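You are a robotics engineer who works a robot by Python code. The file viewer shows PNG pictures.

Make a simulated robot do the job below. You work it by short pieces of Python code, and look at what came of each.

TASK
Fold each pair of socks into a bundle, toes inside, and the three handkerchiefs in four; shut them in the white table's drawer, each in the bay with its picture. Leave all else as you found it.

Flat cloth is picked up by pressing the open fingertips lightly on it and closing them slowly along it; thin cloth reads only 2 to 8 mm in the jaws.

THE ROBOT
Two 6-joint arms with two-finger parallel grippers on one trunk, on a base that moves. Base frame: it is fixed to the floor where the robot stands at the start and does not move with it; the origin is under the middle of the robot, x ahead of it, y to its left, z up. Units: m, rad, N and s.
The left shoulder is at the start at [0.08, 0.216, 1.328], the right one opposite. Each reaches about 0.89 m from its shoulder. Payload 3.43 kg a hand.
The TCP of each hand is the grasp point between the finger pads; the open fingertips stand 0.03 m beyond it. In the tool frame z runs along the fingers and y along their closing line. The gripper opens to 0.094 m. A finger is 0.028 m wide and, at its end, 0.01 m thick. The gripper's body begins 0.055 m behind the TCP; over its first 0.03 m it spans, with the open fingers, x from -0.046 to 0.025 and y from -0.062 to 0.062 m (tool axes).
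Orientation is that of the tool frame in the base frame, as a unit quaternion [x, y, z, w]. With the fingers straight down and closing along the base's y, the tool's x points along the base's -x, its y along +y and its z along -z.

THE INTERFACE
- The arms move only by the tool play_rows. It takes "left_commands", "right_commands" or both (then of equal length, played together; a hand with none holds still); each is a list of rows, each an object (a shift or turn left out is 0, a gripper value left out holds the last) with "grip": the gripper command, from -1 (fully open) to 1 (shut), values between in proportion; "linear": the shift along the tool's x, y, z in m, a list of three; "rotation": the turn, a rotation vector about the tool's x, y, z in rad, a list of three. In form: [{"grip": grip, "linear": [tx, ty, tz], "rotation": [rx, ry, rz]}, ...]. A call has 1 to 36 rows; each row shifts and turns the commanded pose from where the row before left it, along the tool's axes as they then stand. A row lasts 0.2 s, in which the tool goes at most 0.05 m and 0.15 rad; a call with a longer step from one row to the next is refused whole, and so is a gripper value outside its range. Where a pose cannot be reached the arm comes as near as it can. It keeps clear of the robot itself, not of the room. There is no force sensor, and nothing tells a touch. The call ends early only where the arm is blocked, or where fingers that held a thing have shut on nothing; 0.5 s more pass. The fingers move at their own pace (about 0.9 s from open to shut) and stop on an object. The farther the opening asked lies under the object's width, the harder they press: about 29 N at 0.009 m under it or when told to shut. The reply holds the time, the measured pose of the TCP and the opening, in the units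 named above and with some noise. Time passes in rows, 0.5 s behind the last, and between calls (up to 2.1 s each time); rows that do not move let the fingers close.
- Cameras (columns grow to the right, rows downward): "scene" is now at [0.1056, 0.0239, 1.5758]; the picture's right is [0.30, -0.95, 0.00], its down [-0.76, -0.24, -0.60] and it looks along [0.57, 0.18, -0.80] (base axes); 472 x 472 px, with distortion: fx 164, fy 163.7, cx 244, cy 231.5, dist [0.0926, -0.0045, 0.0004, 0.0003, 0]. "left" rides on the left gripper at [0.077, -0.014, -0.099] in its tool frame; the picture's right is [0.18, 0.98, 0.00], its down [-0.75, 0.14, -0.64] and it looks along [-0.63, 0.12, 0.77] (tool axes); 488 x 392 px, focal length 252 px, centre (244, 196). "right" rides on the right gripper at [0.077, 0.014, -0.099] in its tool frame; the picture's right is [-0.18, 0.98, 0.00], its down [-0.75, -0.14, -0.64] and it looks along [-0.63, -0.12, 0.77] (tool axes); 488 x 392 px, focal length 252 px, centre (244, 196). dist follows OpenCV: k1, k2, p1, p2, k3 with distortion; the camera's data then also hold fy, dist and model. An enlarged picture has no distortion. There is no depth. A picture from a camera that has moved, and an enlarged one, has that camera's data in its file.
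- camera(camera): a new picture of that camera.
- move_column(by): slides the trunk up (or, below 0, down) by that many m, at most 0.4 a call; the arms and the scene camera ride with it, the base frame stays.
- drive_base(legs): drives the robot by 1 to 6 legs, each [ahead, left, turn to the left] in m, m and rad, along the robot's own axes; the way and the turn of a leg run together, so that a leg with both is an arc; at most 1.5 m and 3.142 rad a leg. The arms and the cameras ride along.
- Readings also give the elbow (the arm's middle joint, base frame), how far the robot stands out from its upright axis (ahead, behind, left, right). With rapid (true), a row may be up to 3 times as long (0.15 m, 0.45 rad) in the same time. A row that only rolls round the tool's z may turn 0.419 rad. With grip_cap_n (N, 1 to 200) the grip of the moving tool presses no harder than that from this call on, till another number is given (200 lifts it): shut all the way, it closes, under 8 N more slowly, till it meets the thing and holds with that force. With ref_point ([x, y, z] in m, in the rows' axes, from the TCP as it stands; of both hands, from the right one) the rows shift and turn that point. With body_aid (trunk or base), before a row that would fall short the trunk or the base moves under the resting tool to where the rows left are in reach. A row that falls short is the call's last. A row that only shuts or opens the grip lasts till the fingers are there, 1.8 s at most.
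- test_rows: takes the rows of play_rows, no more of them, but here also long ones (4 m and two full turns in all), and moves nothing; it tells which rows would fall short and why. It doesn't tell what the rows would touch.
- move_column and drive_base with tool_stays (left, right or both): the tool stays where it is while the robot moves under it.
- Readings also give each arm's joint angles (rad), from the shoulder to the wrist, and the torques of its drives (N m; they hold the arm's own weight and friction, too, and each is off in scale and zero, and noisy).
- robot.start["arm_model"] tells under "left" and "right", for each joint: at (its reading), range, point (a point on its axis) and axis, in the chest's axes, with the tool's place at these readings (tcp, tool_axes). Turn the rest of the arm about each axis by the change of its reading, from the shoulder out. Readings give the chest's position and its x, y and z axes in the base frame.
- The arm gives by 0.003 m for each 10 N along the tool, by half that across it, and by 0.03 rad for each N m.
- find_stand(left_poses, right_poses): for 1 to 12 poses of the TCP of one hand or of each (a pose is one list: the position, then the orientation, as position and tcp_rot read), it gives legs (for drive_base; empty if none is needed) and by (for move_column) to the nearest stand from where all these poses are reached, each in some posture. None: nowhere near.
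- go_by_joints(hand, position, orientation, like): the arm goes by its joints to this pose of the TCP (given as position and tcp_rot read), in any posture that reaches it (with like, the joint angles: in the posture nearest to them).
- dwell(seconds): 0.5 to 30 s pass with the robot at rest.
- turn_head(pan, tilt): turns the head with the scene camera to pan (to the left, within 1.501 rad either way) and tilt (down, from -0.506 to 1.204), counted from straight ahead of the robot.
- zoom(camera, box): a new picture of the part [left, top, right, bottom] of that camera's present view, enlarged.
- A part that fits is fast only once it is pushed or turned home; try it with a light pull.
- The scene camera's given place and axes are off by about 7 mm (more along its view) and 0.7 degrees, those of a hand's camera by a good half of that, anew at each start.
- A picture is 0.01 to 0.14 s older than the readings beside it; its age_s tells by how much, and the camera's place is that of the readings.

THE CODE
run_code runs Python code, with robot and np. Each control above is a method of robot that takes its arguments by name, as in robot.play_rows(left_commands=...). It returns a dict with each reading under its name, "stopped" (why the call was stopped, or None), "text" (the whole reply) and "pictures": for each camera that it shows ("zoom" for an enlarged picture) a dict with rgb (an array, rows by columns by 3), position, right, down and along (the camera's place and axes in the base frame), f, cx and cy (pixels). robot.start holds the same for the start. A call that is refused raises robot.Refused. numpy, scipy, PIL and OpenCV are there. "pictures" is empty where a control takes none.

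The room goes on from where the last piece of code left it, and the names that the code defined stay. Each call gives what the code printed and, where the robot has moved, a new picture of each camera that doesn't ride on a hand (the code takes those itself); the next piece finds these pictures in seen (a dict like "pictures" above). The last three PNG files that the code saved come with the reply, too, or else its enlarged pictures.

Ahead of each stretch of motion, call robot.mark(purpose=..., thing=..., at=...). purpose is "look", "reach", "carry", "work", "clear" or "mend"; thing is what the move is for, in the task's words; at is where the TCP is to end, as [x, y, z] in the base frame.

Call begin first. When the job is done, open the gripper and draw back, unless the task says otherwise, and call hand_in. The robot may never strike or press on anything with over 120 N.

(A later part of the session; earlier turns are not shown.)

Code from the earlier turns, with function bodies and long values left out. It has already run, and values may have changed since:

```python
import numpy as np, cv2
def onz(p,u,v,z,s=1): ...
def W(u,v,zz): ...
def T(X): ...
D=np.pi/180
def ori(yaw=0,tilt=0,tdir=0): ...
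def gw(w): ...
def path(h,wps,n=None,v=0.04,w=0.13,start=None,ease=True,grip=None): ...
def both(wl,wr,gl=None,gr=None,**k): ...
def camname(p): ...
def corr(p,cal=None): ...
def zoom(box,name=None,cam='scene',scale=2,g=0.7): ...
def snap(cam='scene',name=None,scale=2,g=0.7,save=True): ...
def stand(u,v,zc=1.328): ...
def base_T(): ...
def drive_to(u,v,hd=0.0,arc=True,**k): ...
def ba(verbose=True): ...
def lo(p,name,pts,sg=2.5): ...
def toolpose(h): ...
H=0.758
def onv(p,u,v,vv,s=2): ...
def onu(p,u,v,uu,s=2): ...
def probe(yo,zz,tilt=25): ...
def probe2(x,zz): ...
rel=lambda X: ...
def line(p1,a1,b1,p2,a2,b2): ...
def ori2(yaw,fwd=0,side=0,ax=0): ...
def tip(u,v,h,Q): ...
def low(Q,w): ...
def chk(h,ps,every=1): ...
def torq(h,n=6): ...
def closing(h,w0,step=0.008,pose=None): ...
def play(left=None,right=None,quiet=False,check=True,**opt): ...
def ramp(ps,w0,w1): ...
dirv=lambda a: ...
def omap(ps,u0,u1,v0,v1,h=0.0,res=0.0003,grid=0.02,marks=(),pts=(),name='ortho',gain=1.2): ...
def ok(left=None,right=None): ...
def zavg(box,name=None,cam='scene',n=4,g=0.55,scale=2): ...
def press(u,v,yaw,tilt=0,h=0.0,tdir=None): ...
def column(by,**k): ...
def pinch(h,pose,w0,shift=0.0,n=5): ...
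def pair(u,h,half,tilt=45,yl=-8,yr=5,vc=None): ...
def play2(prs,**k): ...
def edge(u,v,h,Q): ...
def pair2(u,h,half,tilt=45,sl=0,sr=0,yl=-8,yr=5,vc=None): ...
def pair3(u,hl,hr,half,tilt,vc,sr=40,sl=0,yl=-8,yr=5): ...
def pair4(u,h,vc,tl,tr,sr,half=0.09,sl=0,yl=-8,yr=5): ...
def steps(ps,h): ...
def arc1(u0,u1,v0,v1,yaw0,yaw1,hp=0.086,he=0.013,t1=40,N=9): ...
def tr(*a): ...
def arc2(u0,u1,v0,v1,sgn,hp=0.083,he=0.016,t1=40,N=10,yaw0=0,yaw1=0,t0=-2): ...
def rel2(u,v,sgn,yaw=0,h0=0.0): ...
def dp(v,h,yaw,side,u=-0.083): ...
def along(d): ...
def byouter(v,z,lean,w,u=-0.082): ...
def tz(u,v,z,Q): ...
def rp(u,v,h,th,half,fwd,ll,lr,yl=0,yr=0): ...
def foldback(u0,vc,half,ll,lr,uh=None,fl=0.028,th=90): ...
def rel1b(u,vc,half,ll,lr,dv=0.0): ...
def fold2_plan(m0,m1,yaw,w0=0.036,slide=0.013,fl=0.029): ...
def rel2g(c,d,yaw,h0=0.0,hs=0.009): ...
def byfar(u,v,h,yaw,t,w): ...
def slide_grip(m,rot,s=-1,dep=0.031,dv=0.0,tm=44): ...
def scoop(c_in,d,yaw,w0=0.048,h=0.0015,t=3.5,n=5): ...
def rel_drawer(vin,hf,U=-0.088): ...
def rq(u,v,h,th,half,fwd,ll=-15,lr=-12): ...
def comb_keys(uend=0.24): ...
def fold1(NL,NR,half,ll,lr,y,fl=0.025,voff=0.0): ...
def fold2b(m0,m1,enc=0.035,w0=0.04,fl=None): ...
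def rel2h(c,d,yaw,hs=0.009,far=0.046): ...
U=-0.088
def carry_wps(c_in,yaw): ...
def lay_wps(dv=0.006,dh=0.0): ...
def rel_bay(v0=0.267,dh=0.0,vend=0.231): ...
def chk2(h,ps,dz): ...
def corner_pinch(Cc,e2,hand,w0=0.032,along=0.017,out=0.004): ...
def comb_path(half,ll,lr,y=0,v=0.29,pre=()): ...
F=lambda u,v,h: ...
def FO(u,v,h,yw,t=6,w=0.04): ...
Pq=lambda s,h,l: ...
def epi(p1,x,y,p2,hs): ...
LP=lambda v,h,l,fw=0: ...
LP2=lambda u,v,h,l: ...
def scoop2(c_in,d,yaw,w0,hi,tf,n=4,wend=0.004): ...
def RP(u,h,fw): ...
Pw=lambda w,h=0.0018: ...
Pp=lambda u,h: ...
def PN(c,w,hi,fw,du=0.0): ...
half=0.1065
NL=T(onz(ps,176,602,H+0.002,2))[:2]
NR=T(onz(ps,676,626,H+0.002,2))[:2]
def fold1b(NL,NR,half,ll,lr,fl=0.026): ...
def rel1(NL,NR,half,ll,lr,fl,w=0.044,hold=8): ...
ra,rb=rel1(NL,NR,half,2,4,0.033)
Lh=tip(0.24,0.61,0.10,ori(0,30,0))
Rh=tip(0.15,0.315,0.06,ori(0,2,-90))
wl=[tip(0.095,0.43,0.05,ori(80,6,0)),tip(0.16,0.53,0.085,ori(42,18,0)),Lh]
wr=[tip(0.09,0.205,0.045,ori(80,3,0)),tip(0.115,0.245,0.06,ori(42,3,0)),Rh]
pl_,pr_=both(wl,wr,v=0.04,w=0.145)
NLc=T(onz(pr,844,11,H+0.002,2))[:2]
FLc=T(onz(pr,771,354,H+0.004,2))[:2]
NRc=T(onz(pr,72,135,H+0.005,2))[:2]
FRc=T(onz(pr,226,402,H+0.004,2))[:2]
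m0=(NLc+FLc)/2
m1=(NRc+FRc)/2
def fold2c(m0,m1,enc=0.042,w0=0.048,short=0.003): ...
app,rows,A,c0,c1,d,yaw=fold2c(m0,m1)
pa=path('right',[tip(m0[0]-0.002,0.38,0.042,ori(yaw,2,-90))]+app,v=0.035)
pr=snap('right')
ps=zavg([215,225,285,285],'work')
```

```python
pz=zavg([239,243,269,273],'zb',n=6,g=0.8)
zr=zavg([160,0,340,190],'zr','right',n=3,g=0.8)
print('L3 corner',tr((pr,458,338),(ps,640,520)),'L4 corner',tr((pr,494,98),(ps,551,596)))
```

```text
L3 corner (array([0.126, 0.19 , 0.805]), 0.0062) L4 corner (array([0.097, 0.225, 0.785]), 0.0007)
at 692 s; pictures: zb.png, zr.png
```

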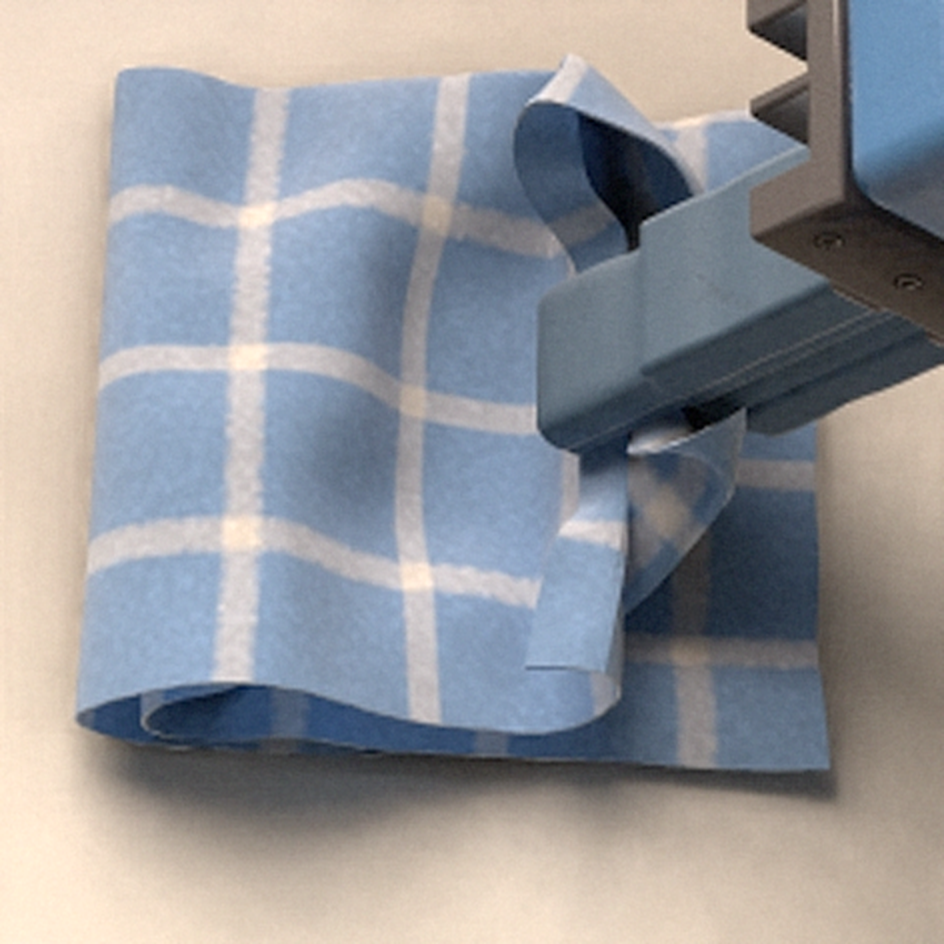

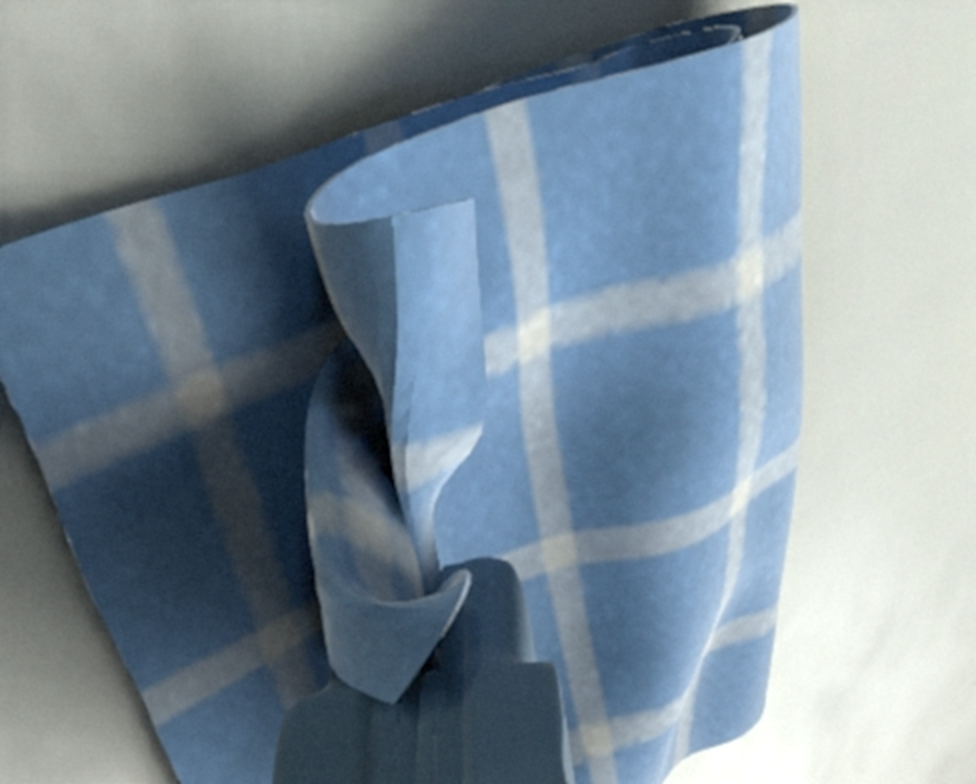

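```python
def rel2i(c,d,yaw,fl,w=0.046,hs=0.0095,hold=6):
    az=np.degrees(np.arctan2(d[1],d[0])); e=fl+w/2-0.012
    s=[(0,0.019,34,w),(0,0.023,27,None),(-0.001,0.022,19,None),(-0.003,0.016,11,None),(0.001,hs+0.002,5,None),(0.017,hs,2,None),(0.034,hs,0,None),(e,hs,0,None)]+[(e,0.004,0,None)]*hold+[(e,0.016,0,None),(e,0.04,0,0.054)]
    return [[*tip(*(c+dv*d),h,ori(yaw,t,az+180)),None if ww is None else gw(ww)] for dv,h,t,ww in s]
rr=rel2i(c1,d,yaw,0.039)
robot.mark(purpose='work',thing='blue handkerchief',at=list(rr[-1][0]))
print(steps(rr,'right'))
play(right=rr)
pr=snap('right'); ps=zavg([222,230,277,280],'work'); f=omap([pr],0.07,0.25,0.13,0.33,0.004)
```

```text
(np.float64(0.02400000000000002), 0.13962634015954647)
left T [0.2253 0.6108 0.8844] err mm [0.3 0.8 0.4] rot 0.006 w 0.0702 q [0.223, 0.267, 0.0, 1.658, 0.11, -1.414, -0.213] tq [-0.8, 14.27, -0.05, 7.0, 0.07, 0.52, 0.06]
right T [0.1518 0.1648 0.8292] err mm [ 1.2 -1.1  1.2] rot 0.003 w 0.0544 q [-0.182, 0.318, 0.0, 1.496, 0.0, -1.812, 0.227] tq [-0.35, 11.53, -0.2, 5.69, -0.03, 0.1, 0.06]
t 695.7 chest [-0.3866  0.2938  1.3267] hd 0.004 stopped None
at 696 s; pictures: scene, right.png, work.png, ortho.png
```

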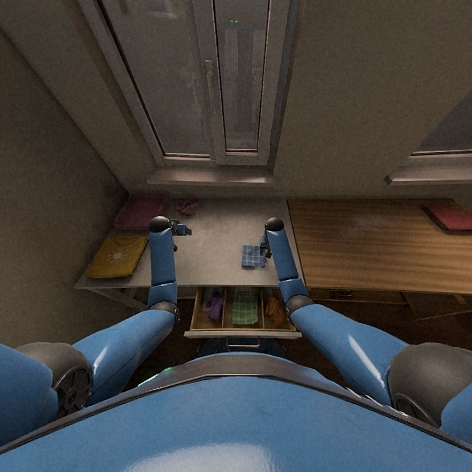

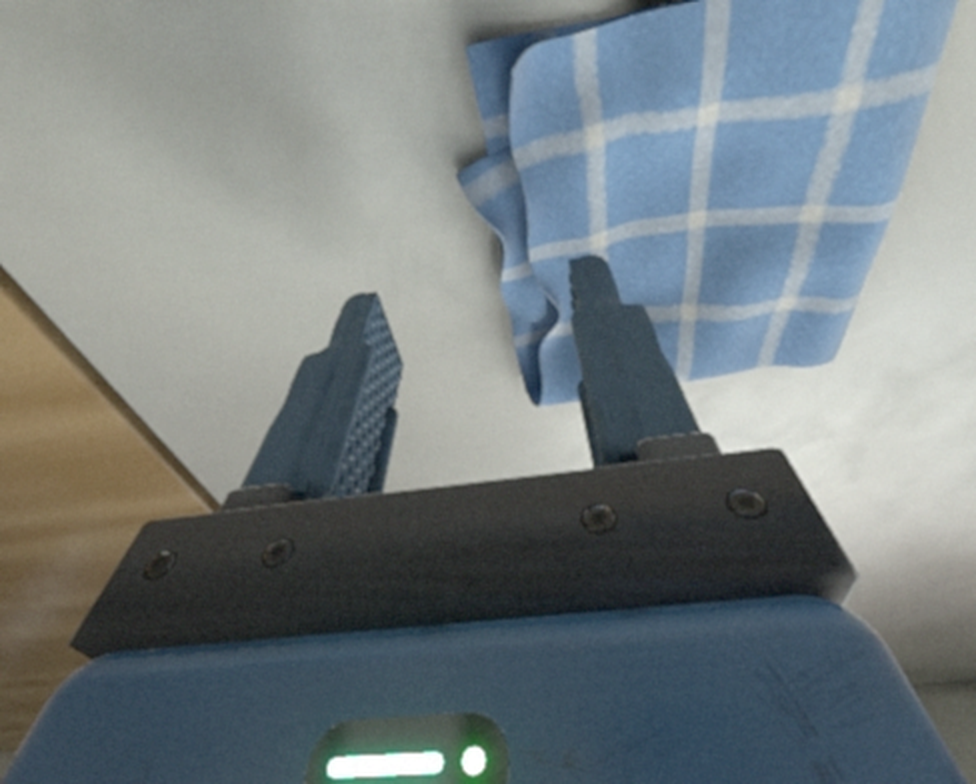

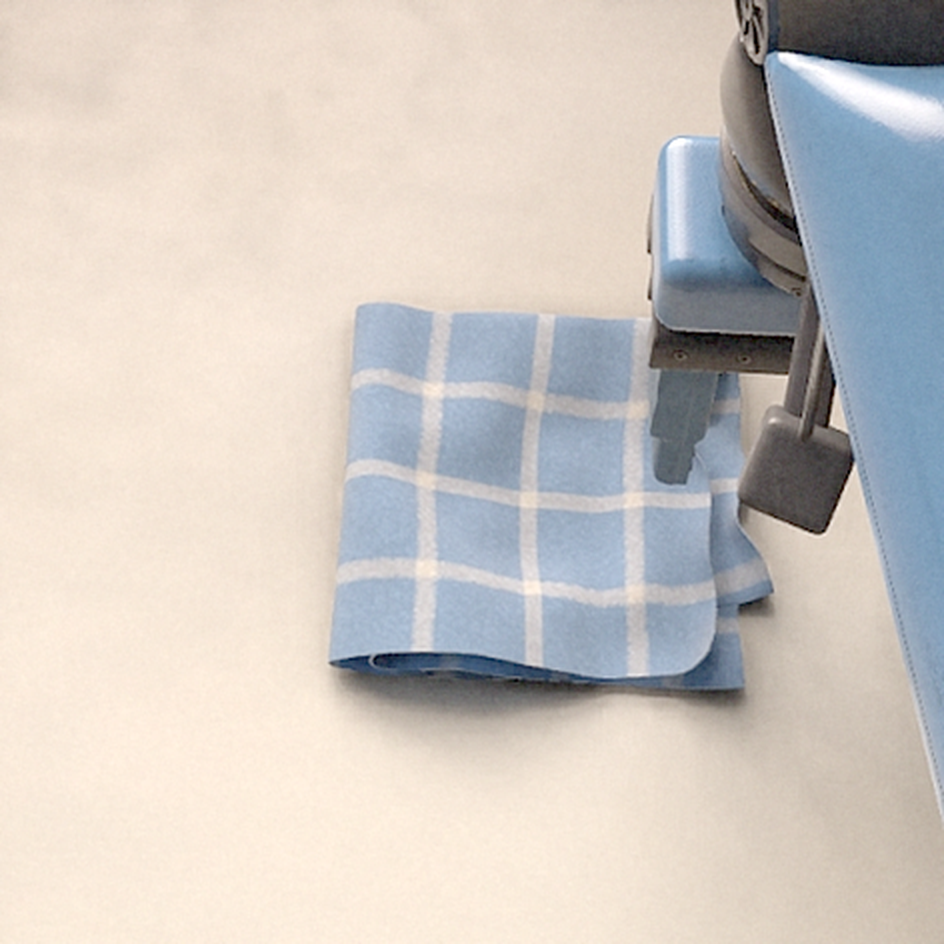

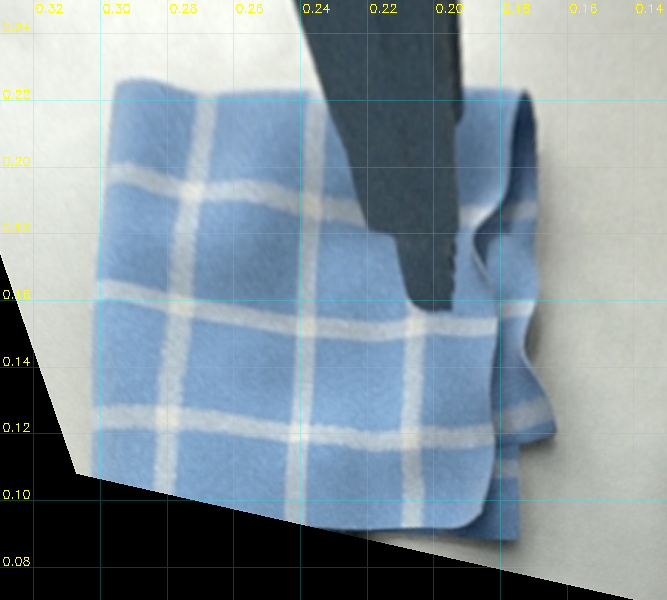

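```python
zr=zavg([215,5,335,135],'zr','right',n=4,g=0.8)
pz=zavg([254,255,272,273],'zb',n=8,g=0.8)
```

```text
at 696 s; pictures: zr.png, zb.png
```

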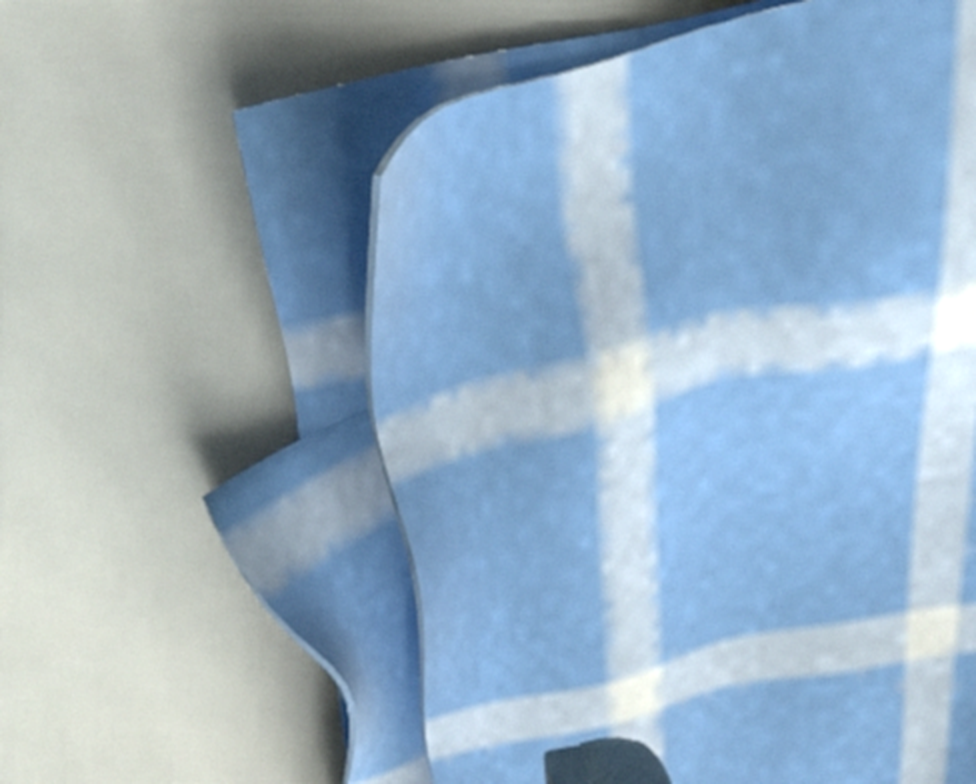

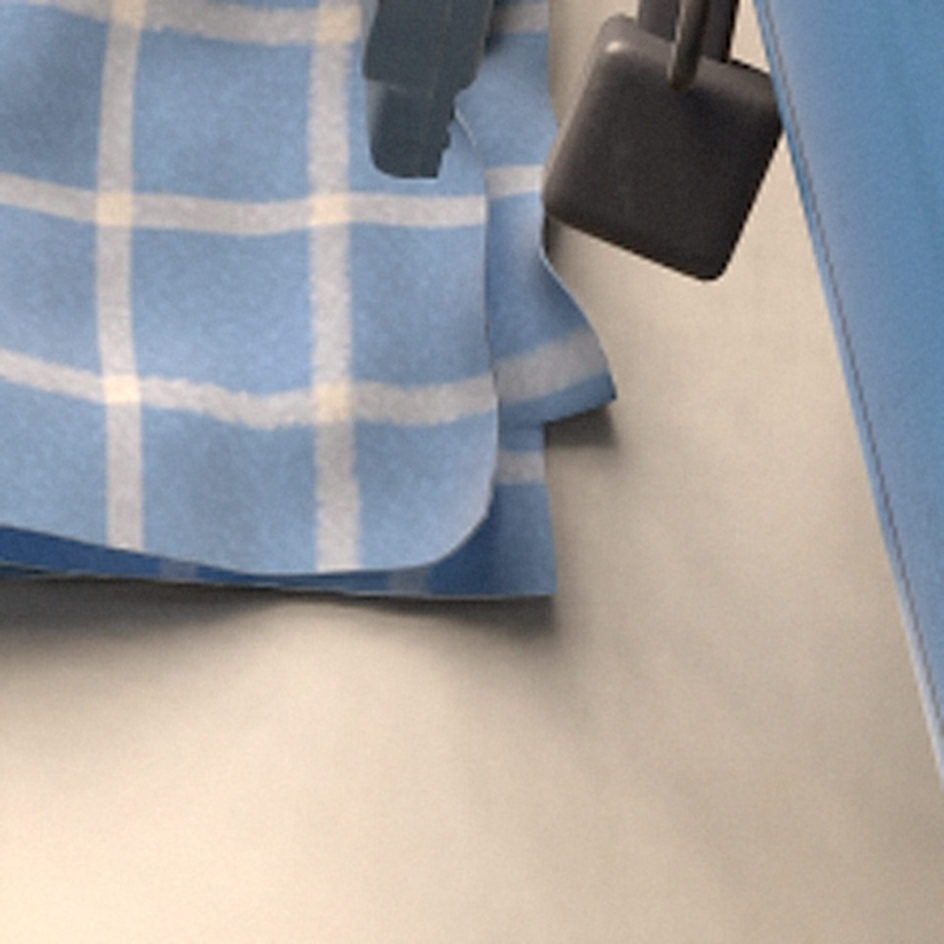

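```python
yw=-1.5; dd=np.array([-np.sin(yw*D),np.cos(yw*D)]); c_in=np.array([0.154,0.2215])
def scoop4(c_in,dd,yw,w0):
    return scoop2(c_in,dd,yw,w0,0.003,lambda w:np.degrees(np.arcsin(0.003/(max(w,0.014)+0.007))),n=6,wend=0.007)
app,rows,P=scoop4(c_in,dd,yw,0.0545)
robot.mark(purpose='reach',thing='blue handkerchief',at=list(rows[0][0]))
pa=path('right',[P(0.0545,0.028)]+app,v=0.018)
print(steps(pa+rows,'right'))
play(right=pa+rows)
robot.mark(purpose='carry',thing='blue handkerchief',at=list(dp(0.261,-0.087,0,21,U)[0]))
play(right=path('right',[tip(c_in[0]-0.002,c_in[1],0.018,ori(yw,9,90)),tip(c_in[0]-0.008,c_in[1]+0.012,0.045,ori(yw,11,90))],v=0.018))
pr=snap('right'); ps=zavg([222,230,277,280],'work')
```

```text
(np.float64(0.015971095226610933), 0.030299447529732647)
left T [0.225  0.6109 0.8846] err mm [-0.   0.9  0.6] rot 0.006 w 0.0702 q [0.223, 0.267, 0.0, 1.658, 0.11, -1.414, -0.213] tq [-0.83, 14.3, -0.04, 7.01, 0.07, 0.51, 0.06]
right T [0.1552 0.2128 0.7918] err mm [ 1.4 -0.9  1.6] rot 0.005 w 0.0086 q [-0.222, 0.33, 0.0, 1.354, 0.136, -1.646, 0.262] tq [-0.71, 11.8, 0.16, 4.84, 0.17, 0.22, 0.05]
t 699.7 chest [-0.387   0.2939  1.3267] hd 0.004 stopped None
left T [0.2253 0.6109 0.8844] err mm [0.3 0.9 0.4] rot 0.006 w 0.0702 q [0.223, 0.267, 0.0, 1.658, 0.11, -1.414, -0.213] tq [-0.76, 14.19, -0.08, 7.07, 0.08, 0.49, 0.05]
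right T [0.1474 0.2271 0.8331] err mm [ 1.4 -0.7  0.7] rot 0.005 w 0.006 q [-0.234, 0.318, 0.0, 1.497, 0.187, -1.761, 0.302] tq [0.2, 11.95, 0.32, 5.2, 0.24, 0.25, -0.03]
t 700.9 chest [-0.3867  0.2939  1.3267] hd 0.004 stopped None
at 702 s; pictures: scene, right.png, work.png
```

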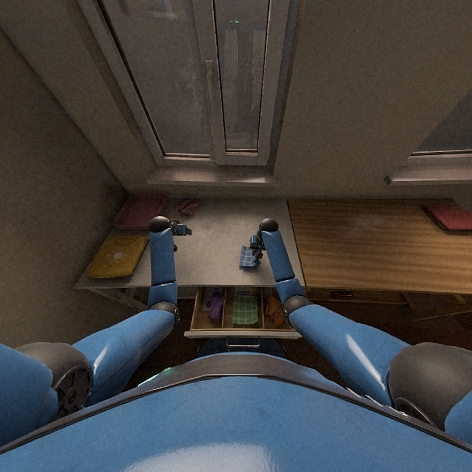

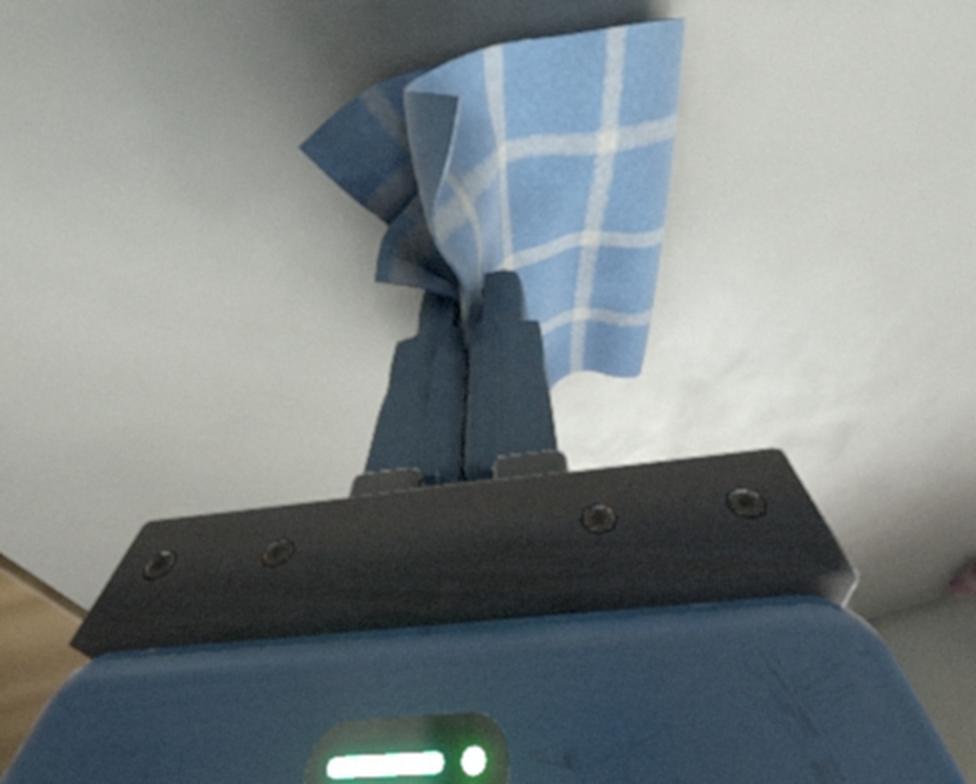

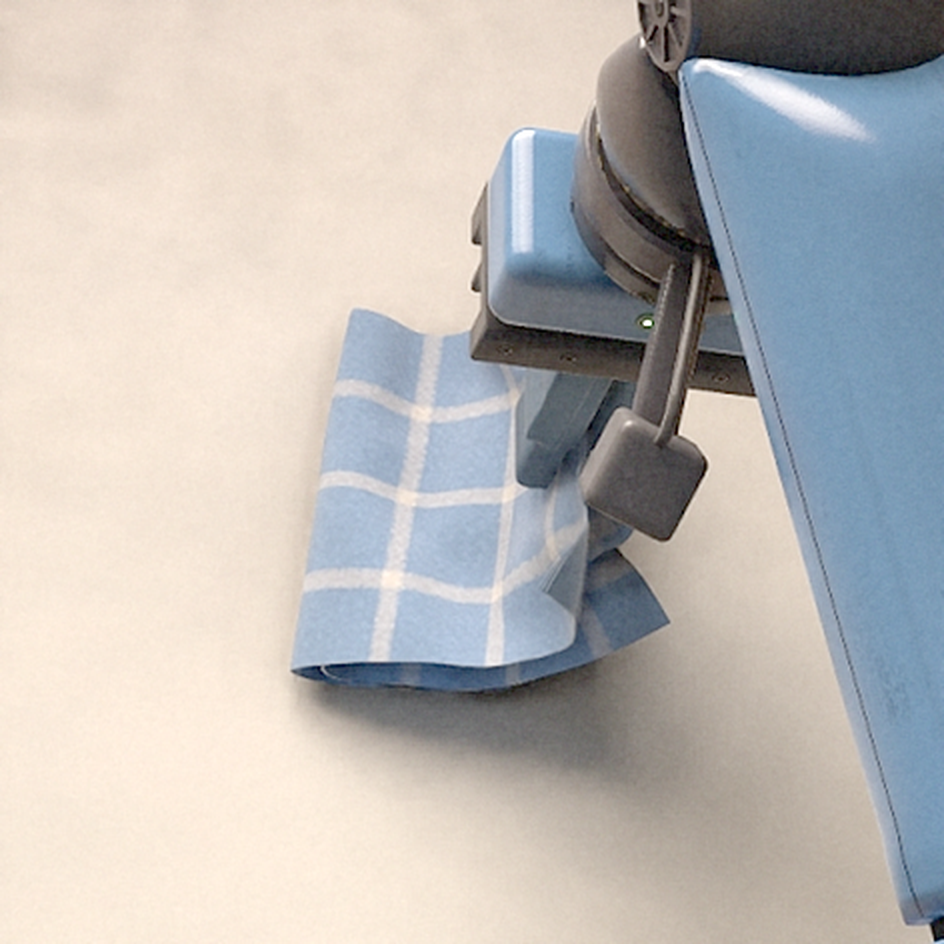

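```python
print(tr((pr,299,147),(ps,669,622)),tr((pr,683,18),(ps,291,668)),tr((pr,640,376),(ps,353,309)))
wp=[tip(0.10,0.25,0.085,ori(0,17,90)),tip(0.02,0.275,0.10,ori(1,22,90)),tip(-0.066,0.305,0.09,ori(2,26,90)),dp(0.334,0.028,2,28,U)]
play(right=path('right',wp,v=0.028))
pr=snap('right'); ps=zavg([215,265,275,325],'work')
```

```text
(array([0.091, 0.201, 0.801]), 0.0003) (array([0.091, 0.313, 0.766]), 0.0001) (array([0.216, 0.295, 0.772]), 0.0001)
left T [0.2252 0.6108 0.8845] err mm [0.2 0.8 0.5] rot 0.006 w 0.0702 q [0.223, 0.267, 0.0, 1.658, 0.11, -1.414, -0.213] tq [-0.8, 14.2, -0.07, 6.89, 0.08, 0.53, 0.05]
right T [-0.0864  0.3188  0.8127] err mm [ 1.1 -1.1  0.2] rot 0.008 w 0.006 q [-0.574, -0.251, 0.0, 2.023, 0.408, -1.504, 0.569] tq [0.14, 2.24, 0.06, 5.88, 0.45, 0.33, 0.0]
t 706.8 chest [-0.3868  0.2938  1.3268] hd 0.004 stopped None
at 707 s; pictures: scene, right.png, work.png
```

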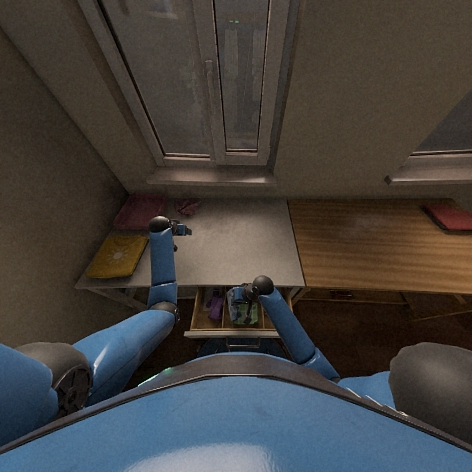

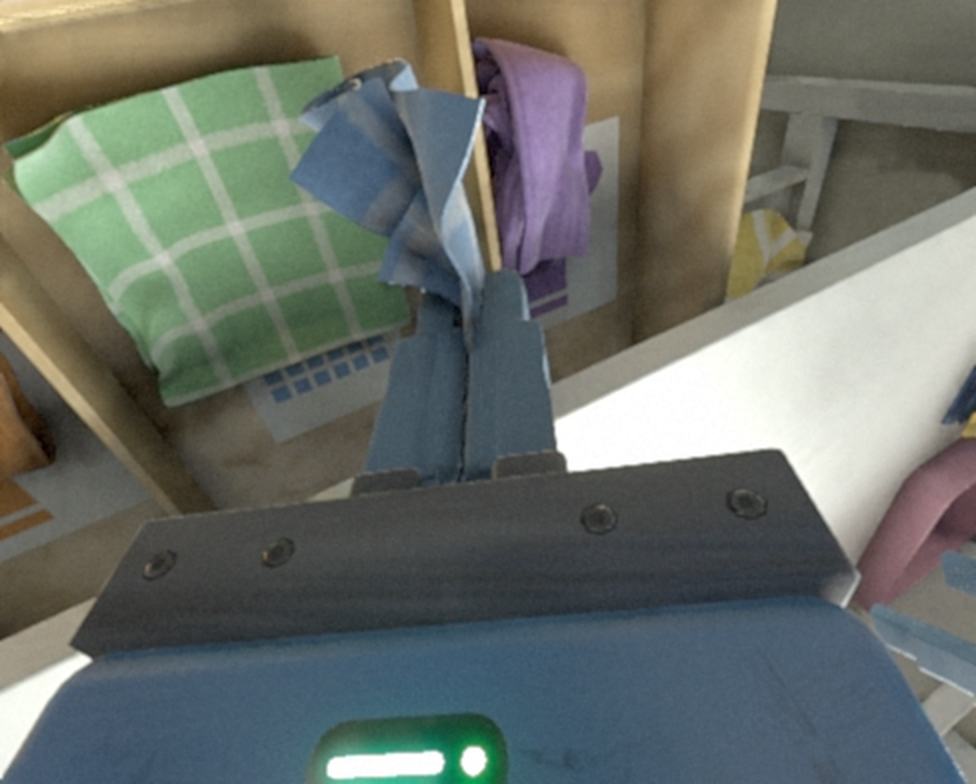

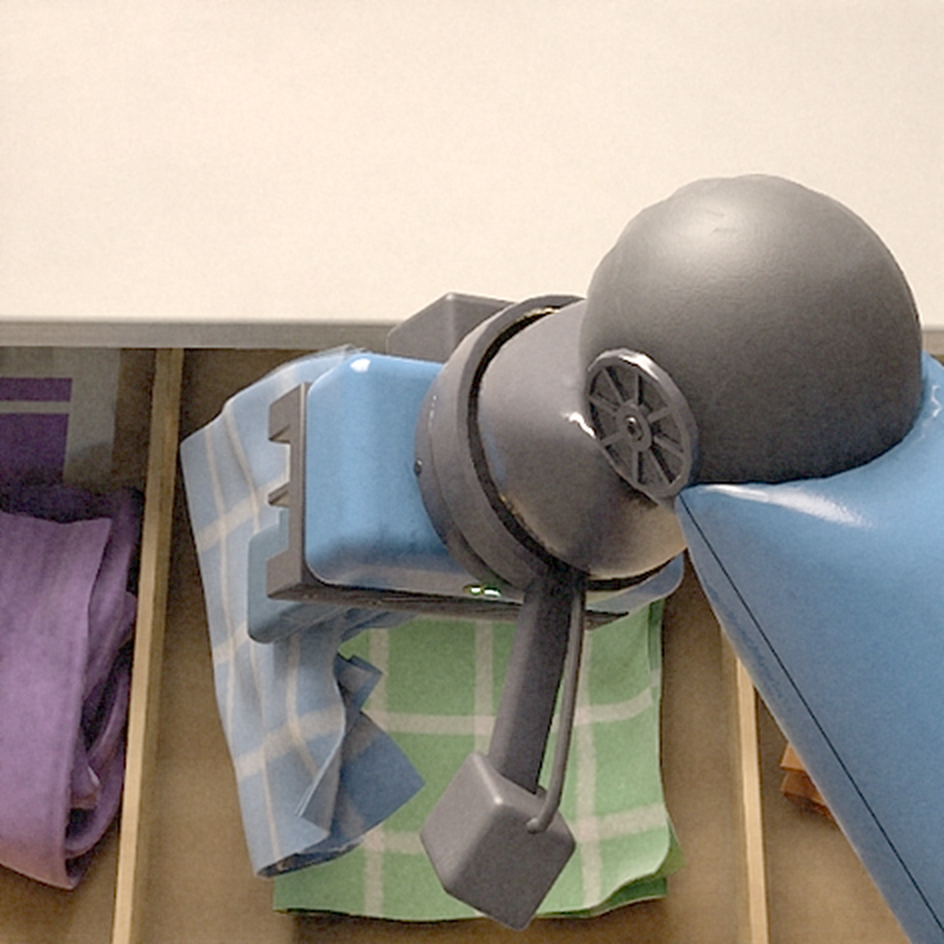

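```python
Ub=-0.087; yb=5
lw=[dp(v,h,yb,l,Ub) for v,h,l in ((0.333,-0.002,28),(0.32,-0.02,28),(0.298,-0.039,27),(0.278,-0.063,25),(0.267,-0.08,22),(0.265,-0.086,20))]
play(right=path('right',lw,v=0.02))
pr=snap('right'); ps=zavg([215,275,270,330],'work')
```

```text
left T [0.2252 0.6108 0.8845] err mm [0.2 0.8 0.5] rot 0.006 w 0.0702 q [0.223, 0.267, 0.0, 1.658, 0.108, -1.414, -0.213] tq [-0.83, 14.2, -0.04, 6.91, 0.09, 0.53, 0.05]
right T [-0.0846  0.253   0.7005] err mm [ 1.5 -1.7  0.3] rot 0.004 w 0.006 q [-0.429, -0.271, 0.0, 1.723, 0.333, -1.34, 0.284] tq [-0.61, 2.6, -0.23, 4.96, 0.27, 0.34, 0.1]
t 711.6 chest [-0.3868  0.2939  1.3268] hd 0.004 stopped None
at 712 s; pictures: scene, right.png, work.png
```

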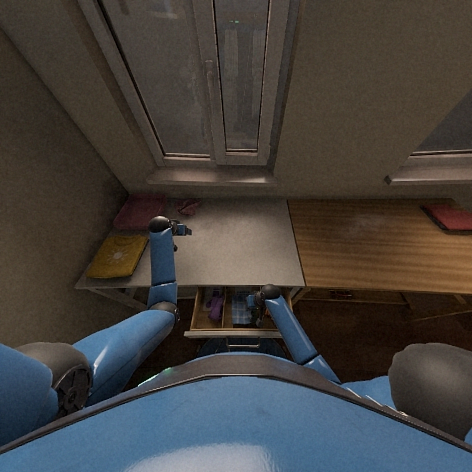

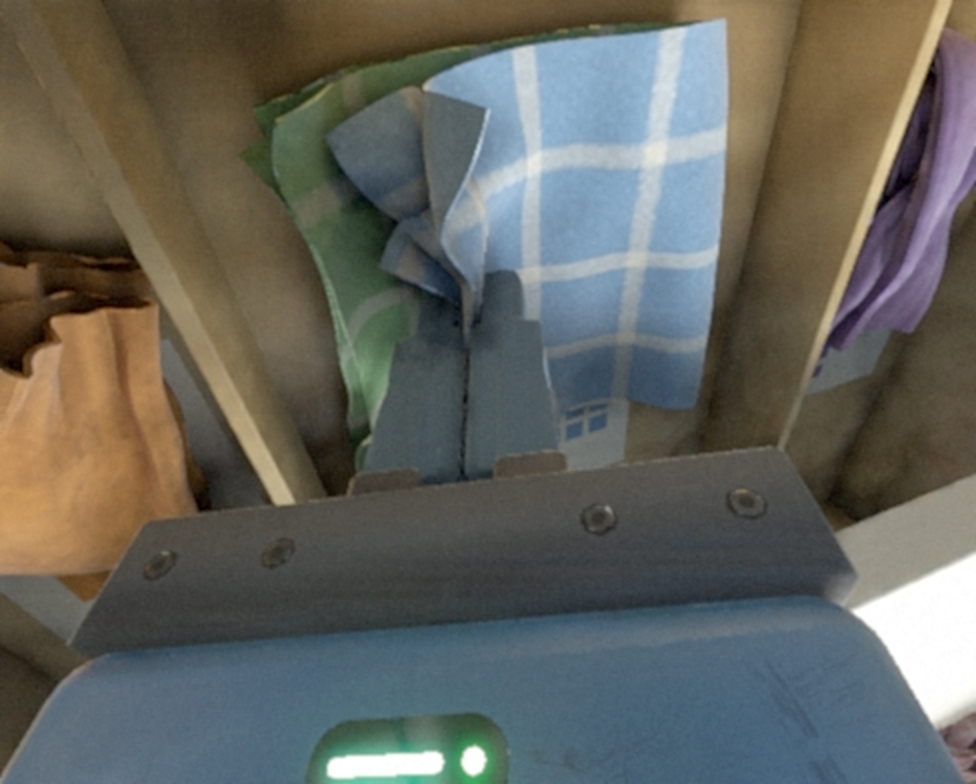

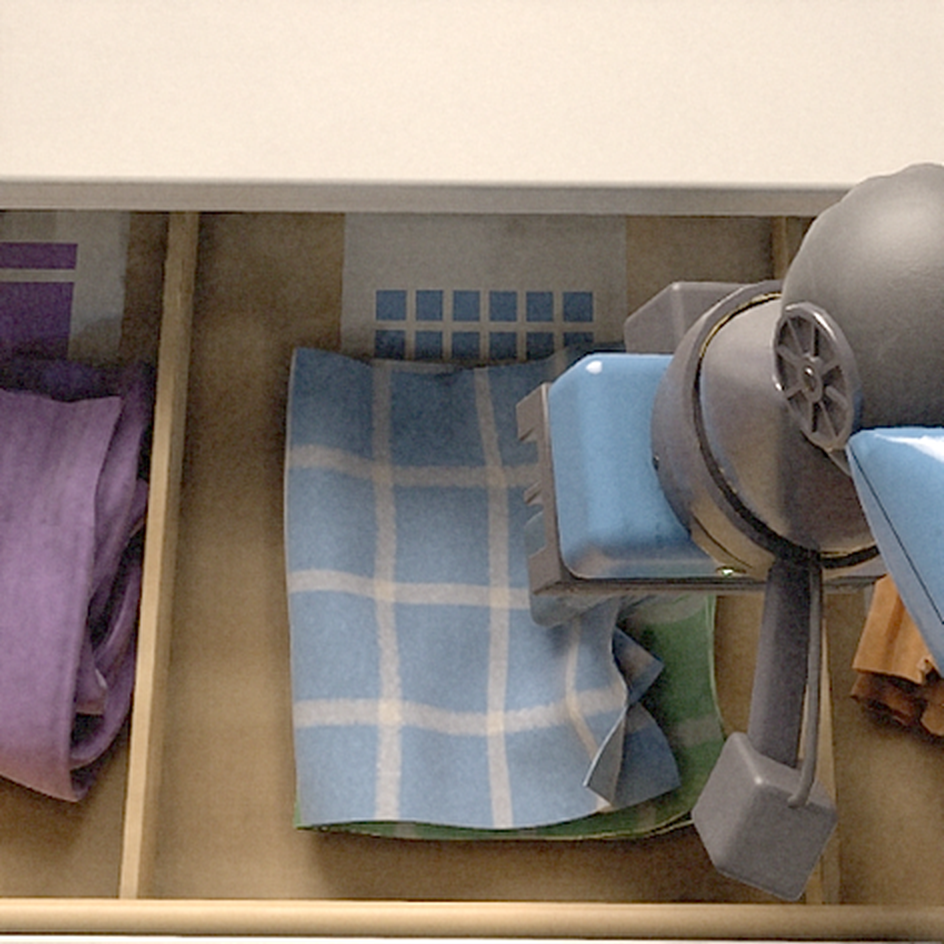

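```python
def rel_bay2(v0,top,yb,Ub,vend=0.234,w=0.04,hold=6):
    """top: height of the stack's upper face"""
    s=[(v0,top+0.010,16,w),(v0,top+0.012,11,None),(v0+0.001,top+0.009,6,None),(v0,top+0.005,2,None),(v0-0.011,top+0.003,0,None),(v0-0.022,top+0.003,-2,None),(vend,top+0.003,-3,None)]+[(vend,top-0.006,-3,None)]*hold+[(vend,top+0.008,-3,None),(vend+0.002,top+0.035,-2,None)]
    return [[*dp(v,h,yb,l,Ub),None if ww is None else gw(ww)] for v,h,l,ww in s]
rr=rel_bay2(0.265,-0.093,yb,Ub)
robot.mark(purpose='clear',thing='blue handkerchief',at=list(rr[-1][0]))
print(steps(rr,'right'))
play(right=rr)
pr=snap('right'); ps=zavg([215,275,270,330],'work')
```

```text
(np.float64(0.02706331519162609), 0.08726646259971649)
left T [0.225  0.6108 0.8846] err mm [-0.   0.8  0.6] rot 0.006 w 0.0702 q [0.223, 0.267, 0.0, 1.658, 0.11, -1.414, -0.213] tq [-0.8, 14.17, -0.06, 7.09, 0.05, 0.46, 0.06]
right T [-0.0865  0.2357  0.7302] err mm [ 0.6 -1.3  0.2] rot 0.006 w 0.04 q [-0.644, -0.225, 0.0, 1.819, -0.035, -1.607, 0.555] tq [0.05, 3.54, -0.13, 5.12, -0.02, 0.2, 0.0]
t 715.7 chest [-0.3871  0.2938  1.3267] hd 0.004 stopped None
at 716 s; pictures: scene, right.png, work.png
```

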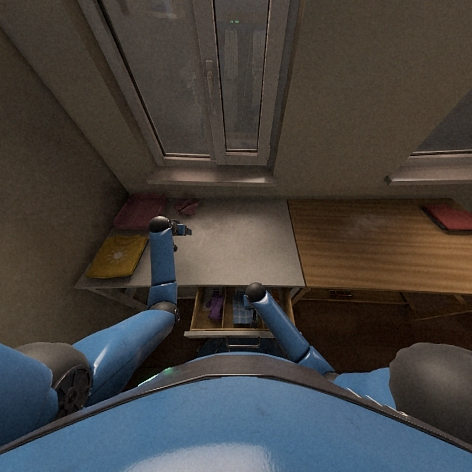

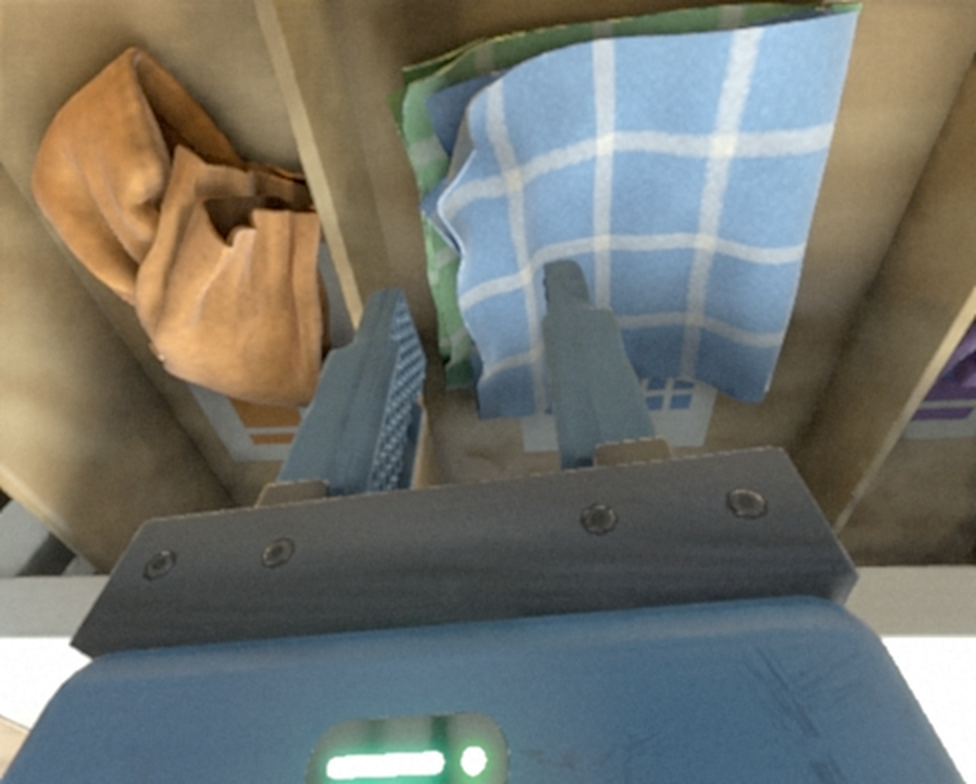

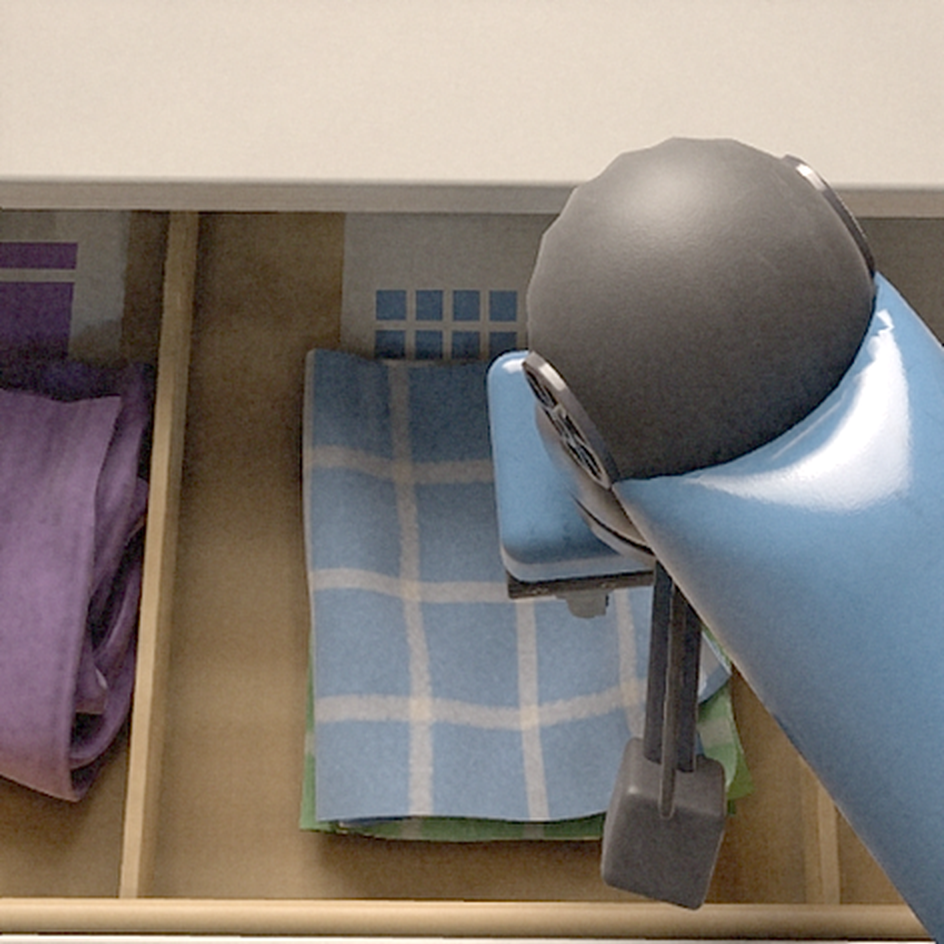

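```python
zr=zavg([175,10,305,140],'zr','right',n=4,g=0.8)
pz=zavg([246,306,266,326],'zb',n=6,g=0.7)
pp=zavg([168,190,208,230],'pink',n=6,g=0.6)
```

```text
at 716 s; pictures: zr.png, zb.png, pink.png
```

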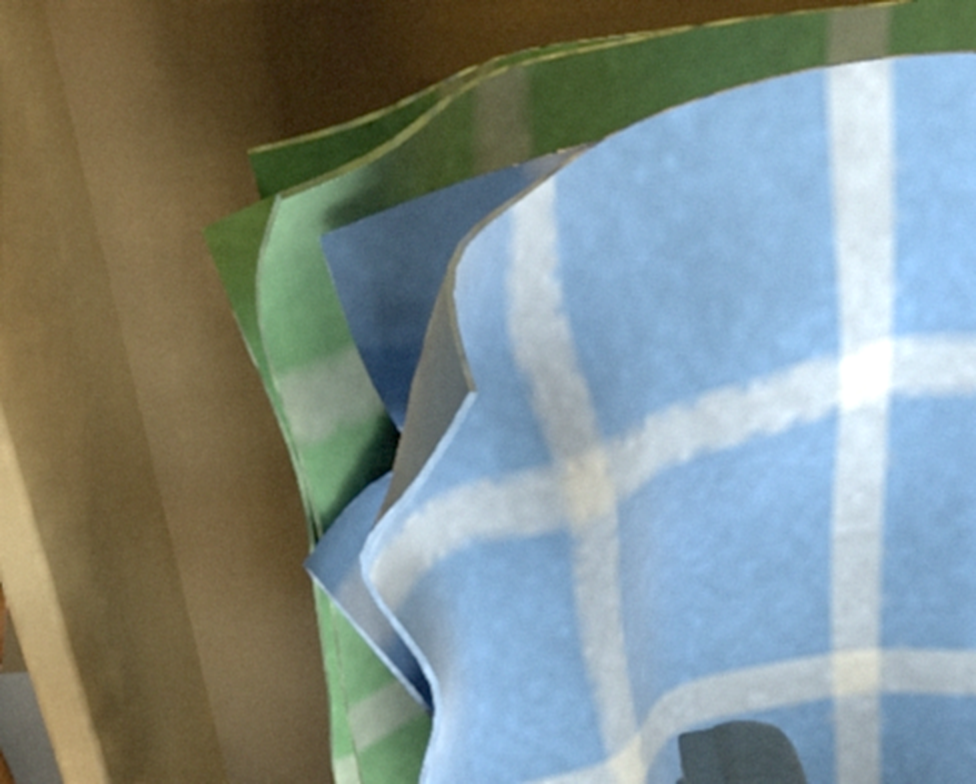

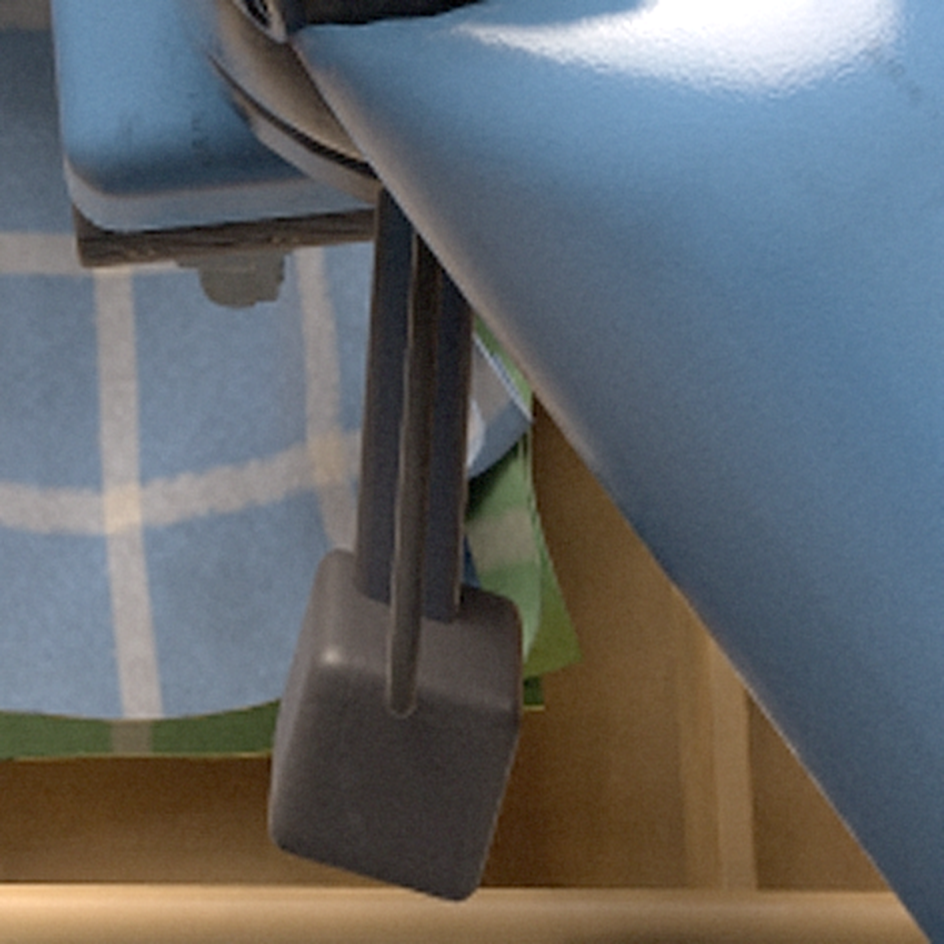

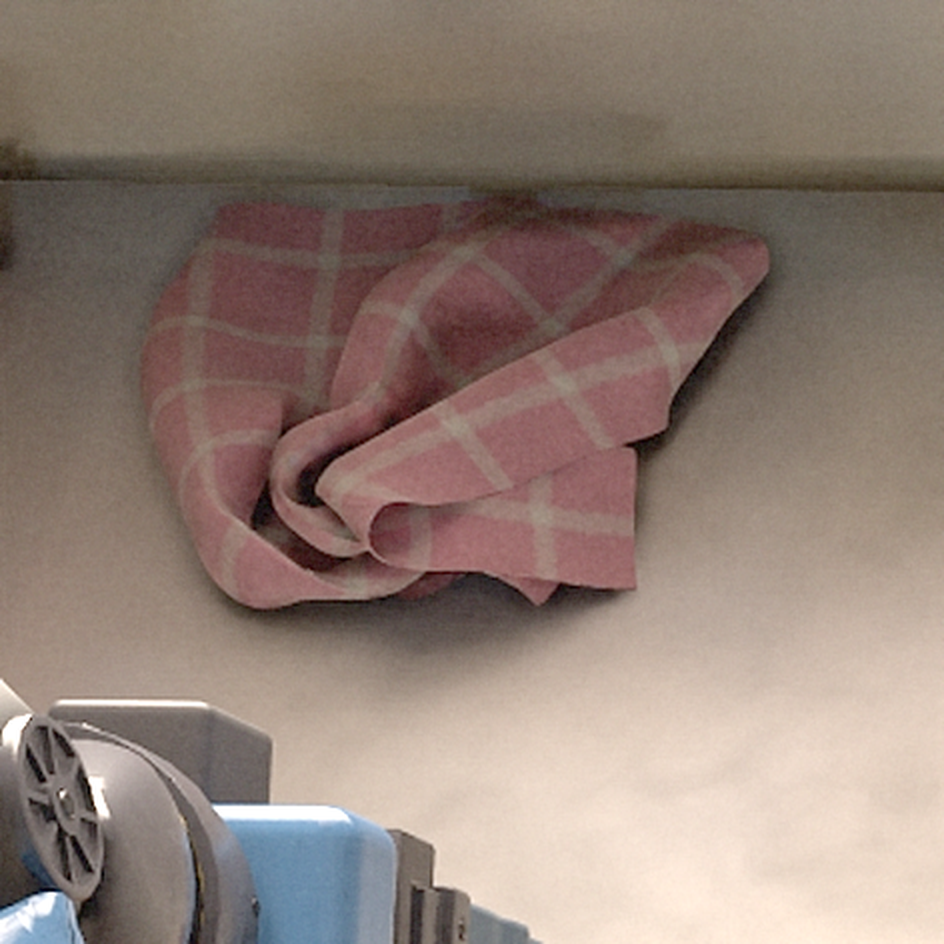

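```python
print('L2 corner',T(onz(zr,322,238,0.661,2)),'L4 tip',[T(onz(zr,473,392,z,2)).round(3) for z in (0.68,0.69)],'hinge',T(onz(zr,530,185,0.667,2)),T(onz(zr,365,560,0.672,2)),'L3',tr((zr,307,566),(pz,530,420)))
Qc=ori(8,1.5,98)
FO2=lambda u,v,h: (W(u,v,H+h)+Qc.apply([0,1,0])*0.025-0.03*Qc.apply([0,0,1]),Qc)
robot.mark(purpose='work',thing='blue handkerchief',at=list(FO2(-0.13,0.229,-0.098)[0]))
pa=path('right',[FO2(-0.1,0.245,-0.056),FO2(-0.113,0.255,-0.066),FO2(-0.117,0.252,-0.076),FO2(-0.127,0.236,-0.079),FO2(-0.131,0.230,-0.088),FO2(-0.131,0.230,-0.099)],v=0.012)
print(len(pa),ok(right=pa))
```

```text
L2 corner [-0.1386  0.2212  0.661 ] L4 tip [array([-0.128,  0.236,  0.68 ]), array([-0.131,  0.237,  0.69 ])] hinge [-0.1423  0.2421  0.667 ] [-0.1111  0.2224  0.672 ] L3 (array([-0.115,  0.218,  0.683]), 0.0001)
10 (True, 'every row is in reach')
at 716 s; pictures: scene
```

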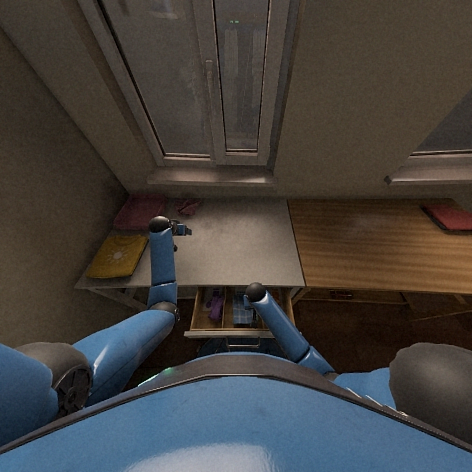

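```python
pa=path('right',[FO2(-0.1,0.24,-0.052),FO2(-0.116,0.256,-0.06),FO2(-0.119,0.254,-0.073),FO2(-0.126,0.238,-0.075),FO2(-0.129,0.2305,-0.085),FO2(-0.129,0.2305,-0.099)],v=0.012)
pa+=[[*FO2(-0.129,0.2305,-0.099),None]]*11+[[*FO2(-0.129,0.2305,-0.088),None]]
pa+=path('right',[FO2(-0.12,0.228,-0.055),tip(-0.09,0.245,-0.01,ori(4,2,0))],start=pa[-1][:2],v=0.025)
play(right=pa)
pr=snap('right'); zr=zavg([160,30,340,210],'zr','right',n=3,g=0.8)
```

```text
left T [0.2252 0.6108 0.8845] err mm [0.2 0.8 0.5] rot 0.006 w 0.0702 q [0.223, 0.267, 0.0, 1.658, 0.11, -1.414, -0.213] tq [-0.77, 14.28, -0.06, 6.94, 0.06, 0.5, 0.05]
right T [-0.0898  0.2432  0.7784] err mm [ 1.3 -1.8  0.4] rot 0.002 w 0.04 q [-0.665, -0.248, 0.0, 1.988, -0.024, -1.712, 0.597] tq [-0.67, 3.17, -0.15, 5.5, -0.1, 0.1, 0.08]
t 721.7 chest [-0.3868  0.2938  1.3267] hd 0.004 stopped None
at 722 s; pictures: scene, right.png, zr.png
```

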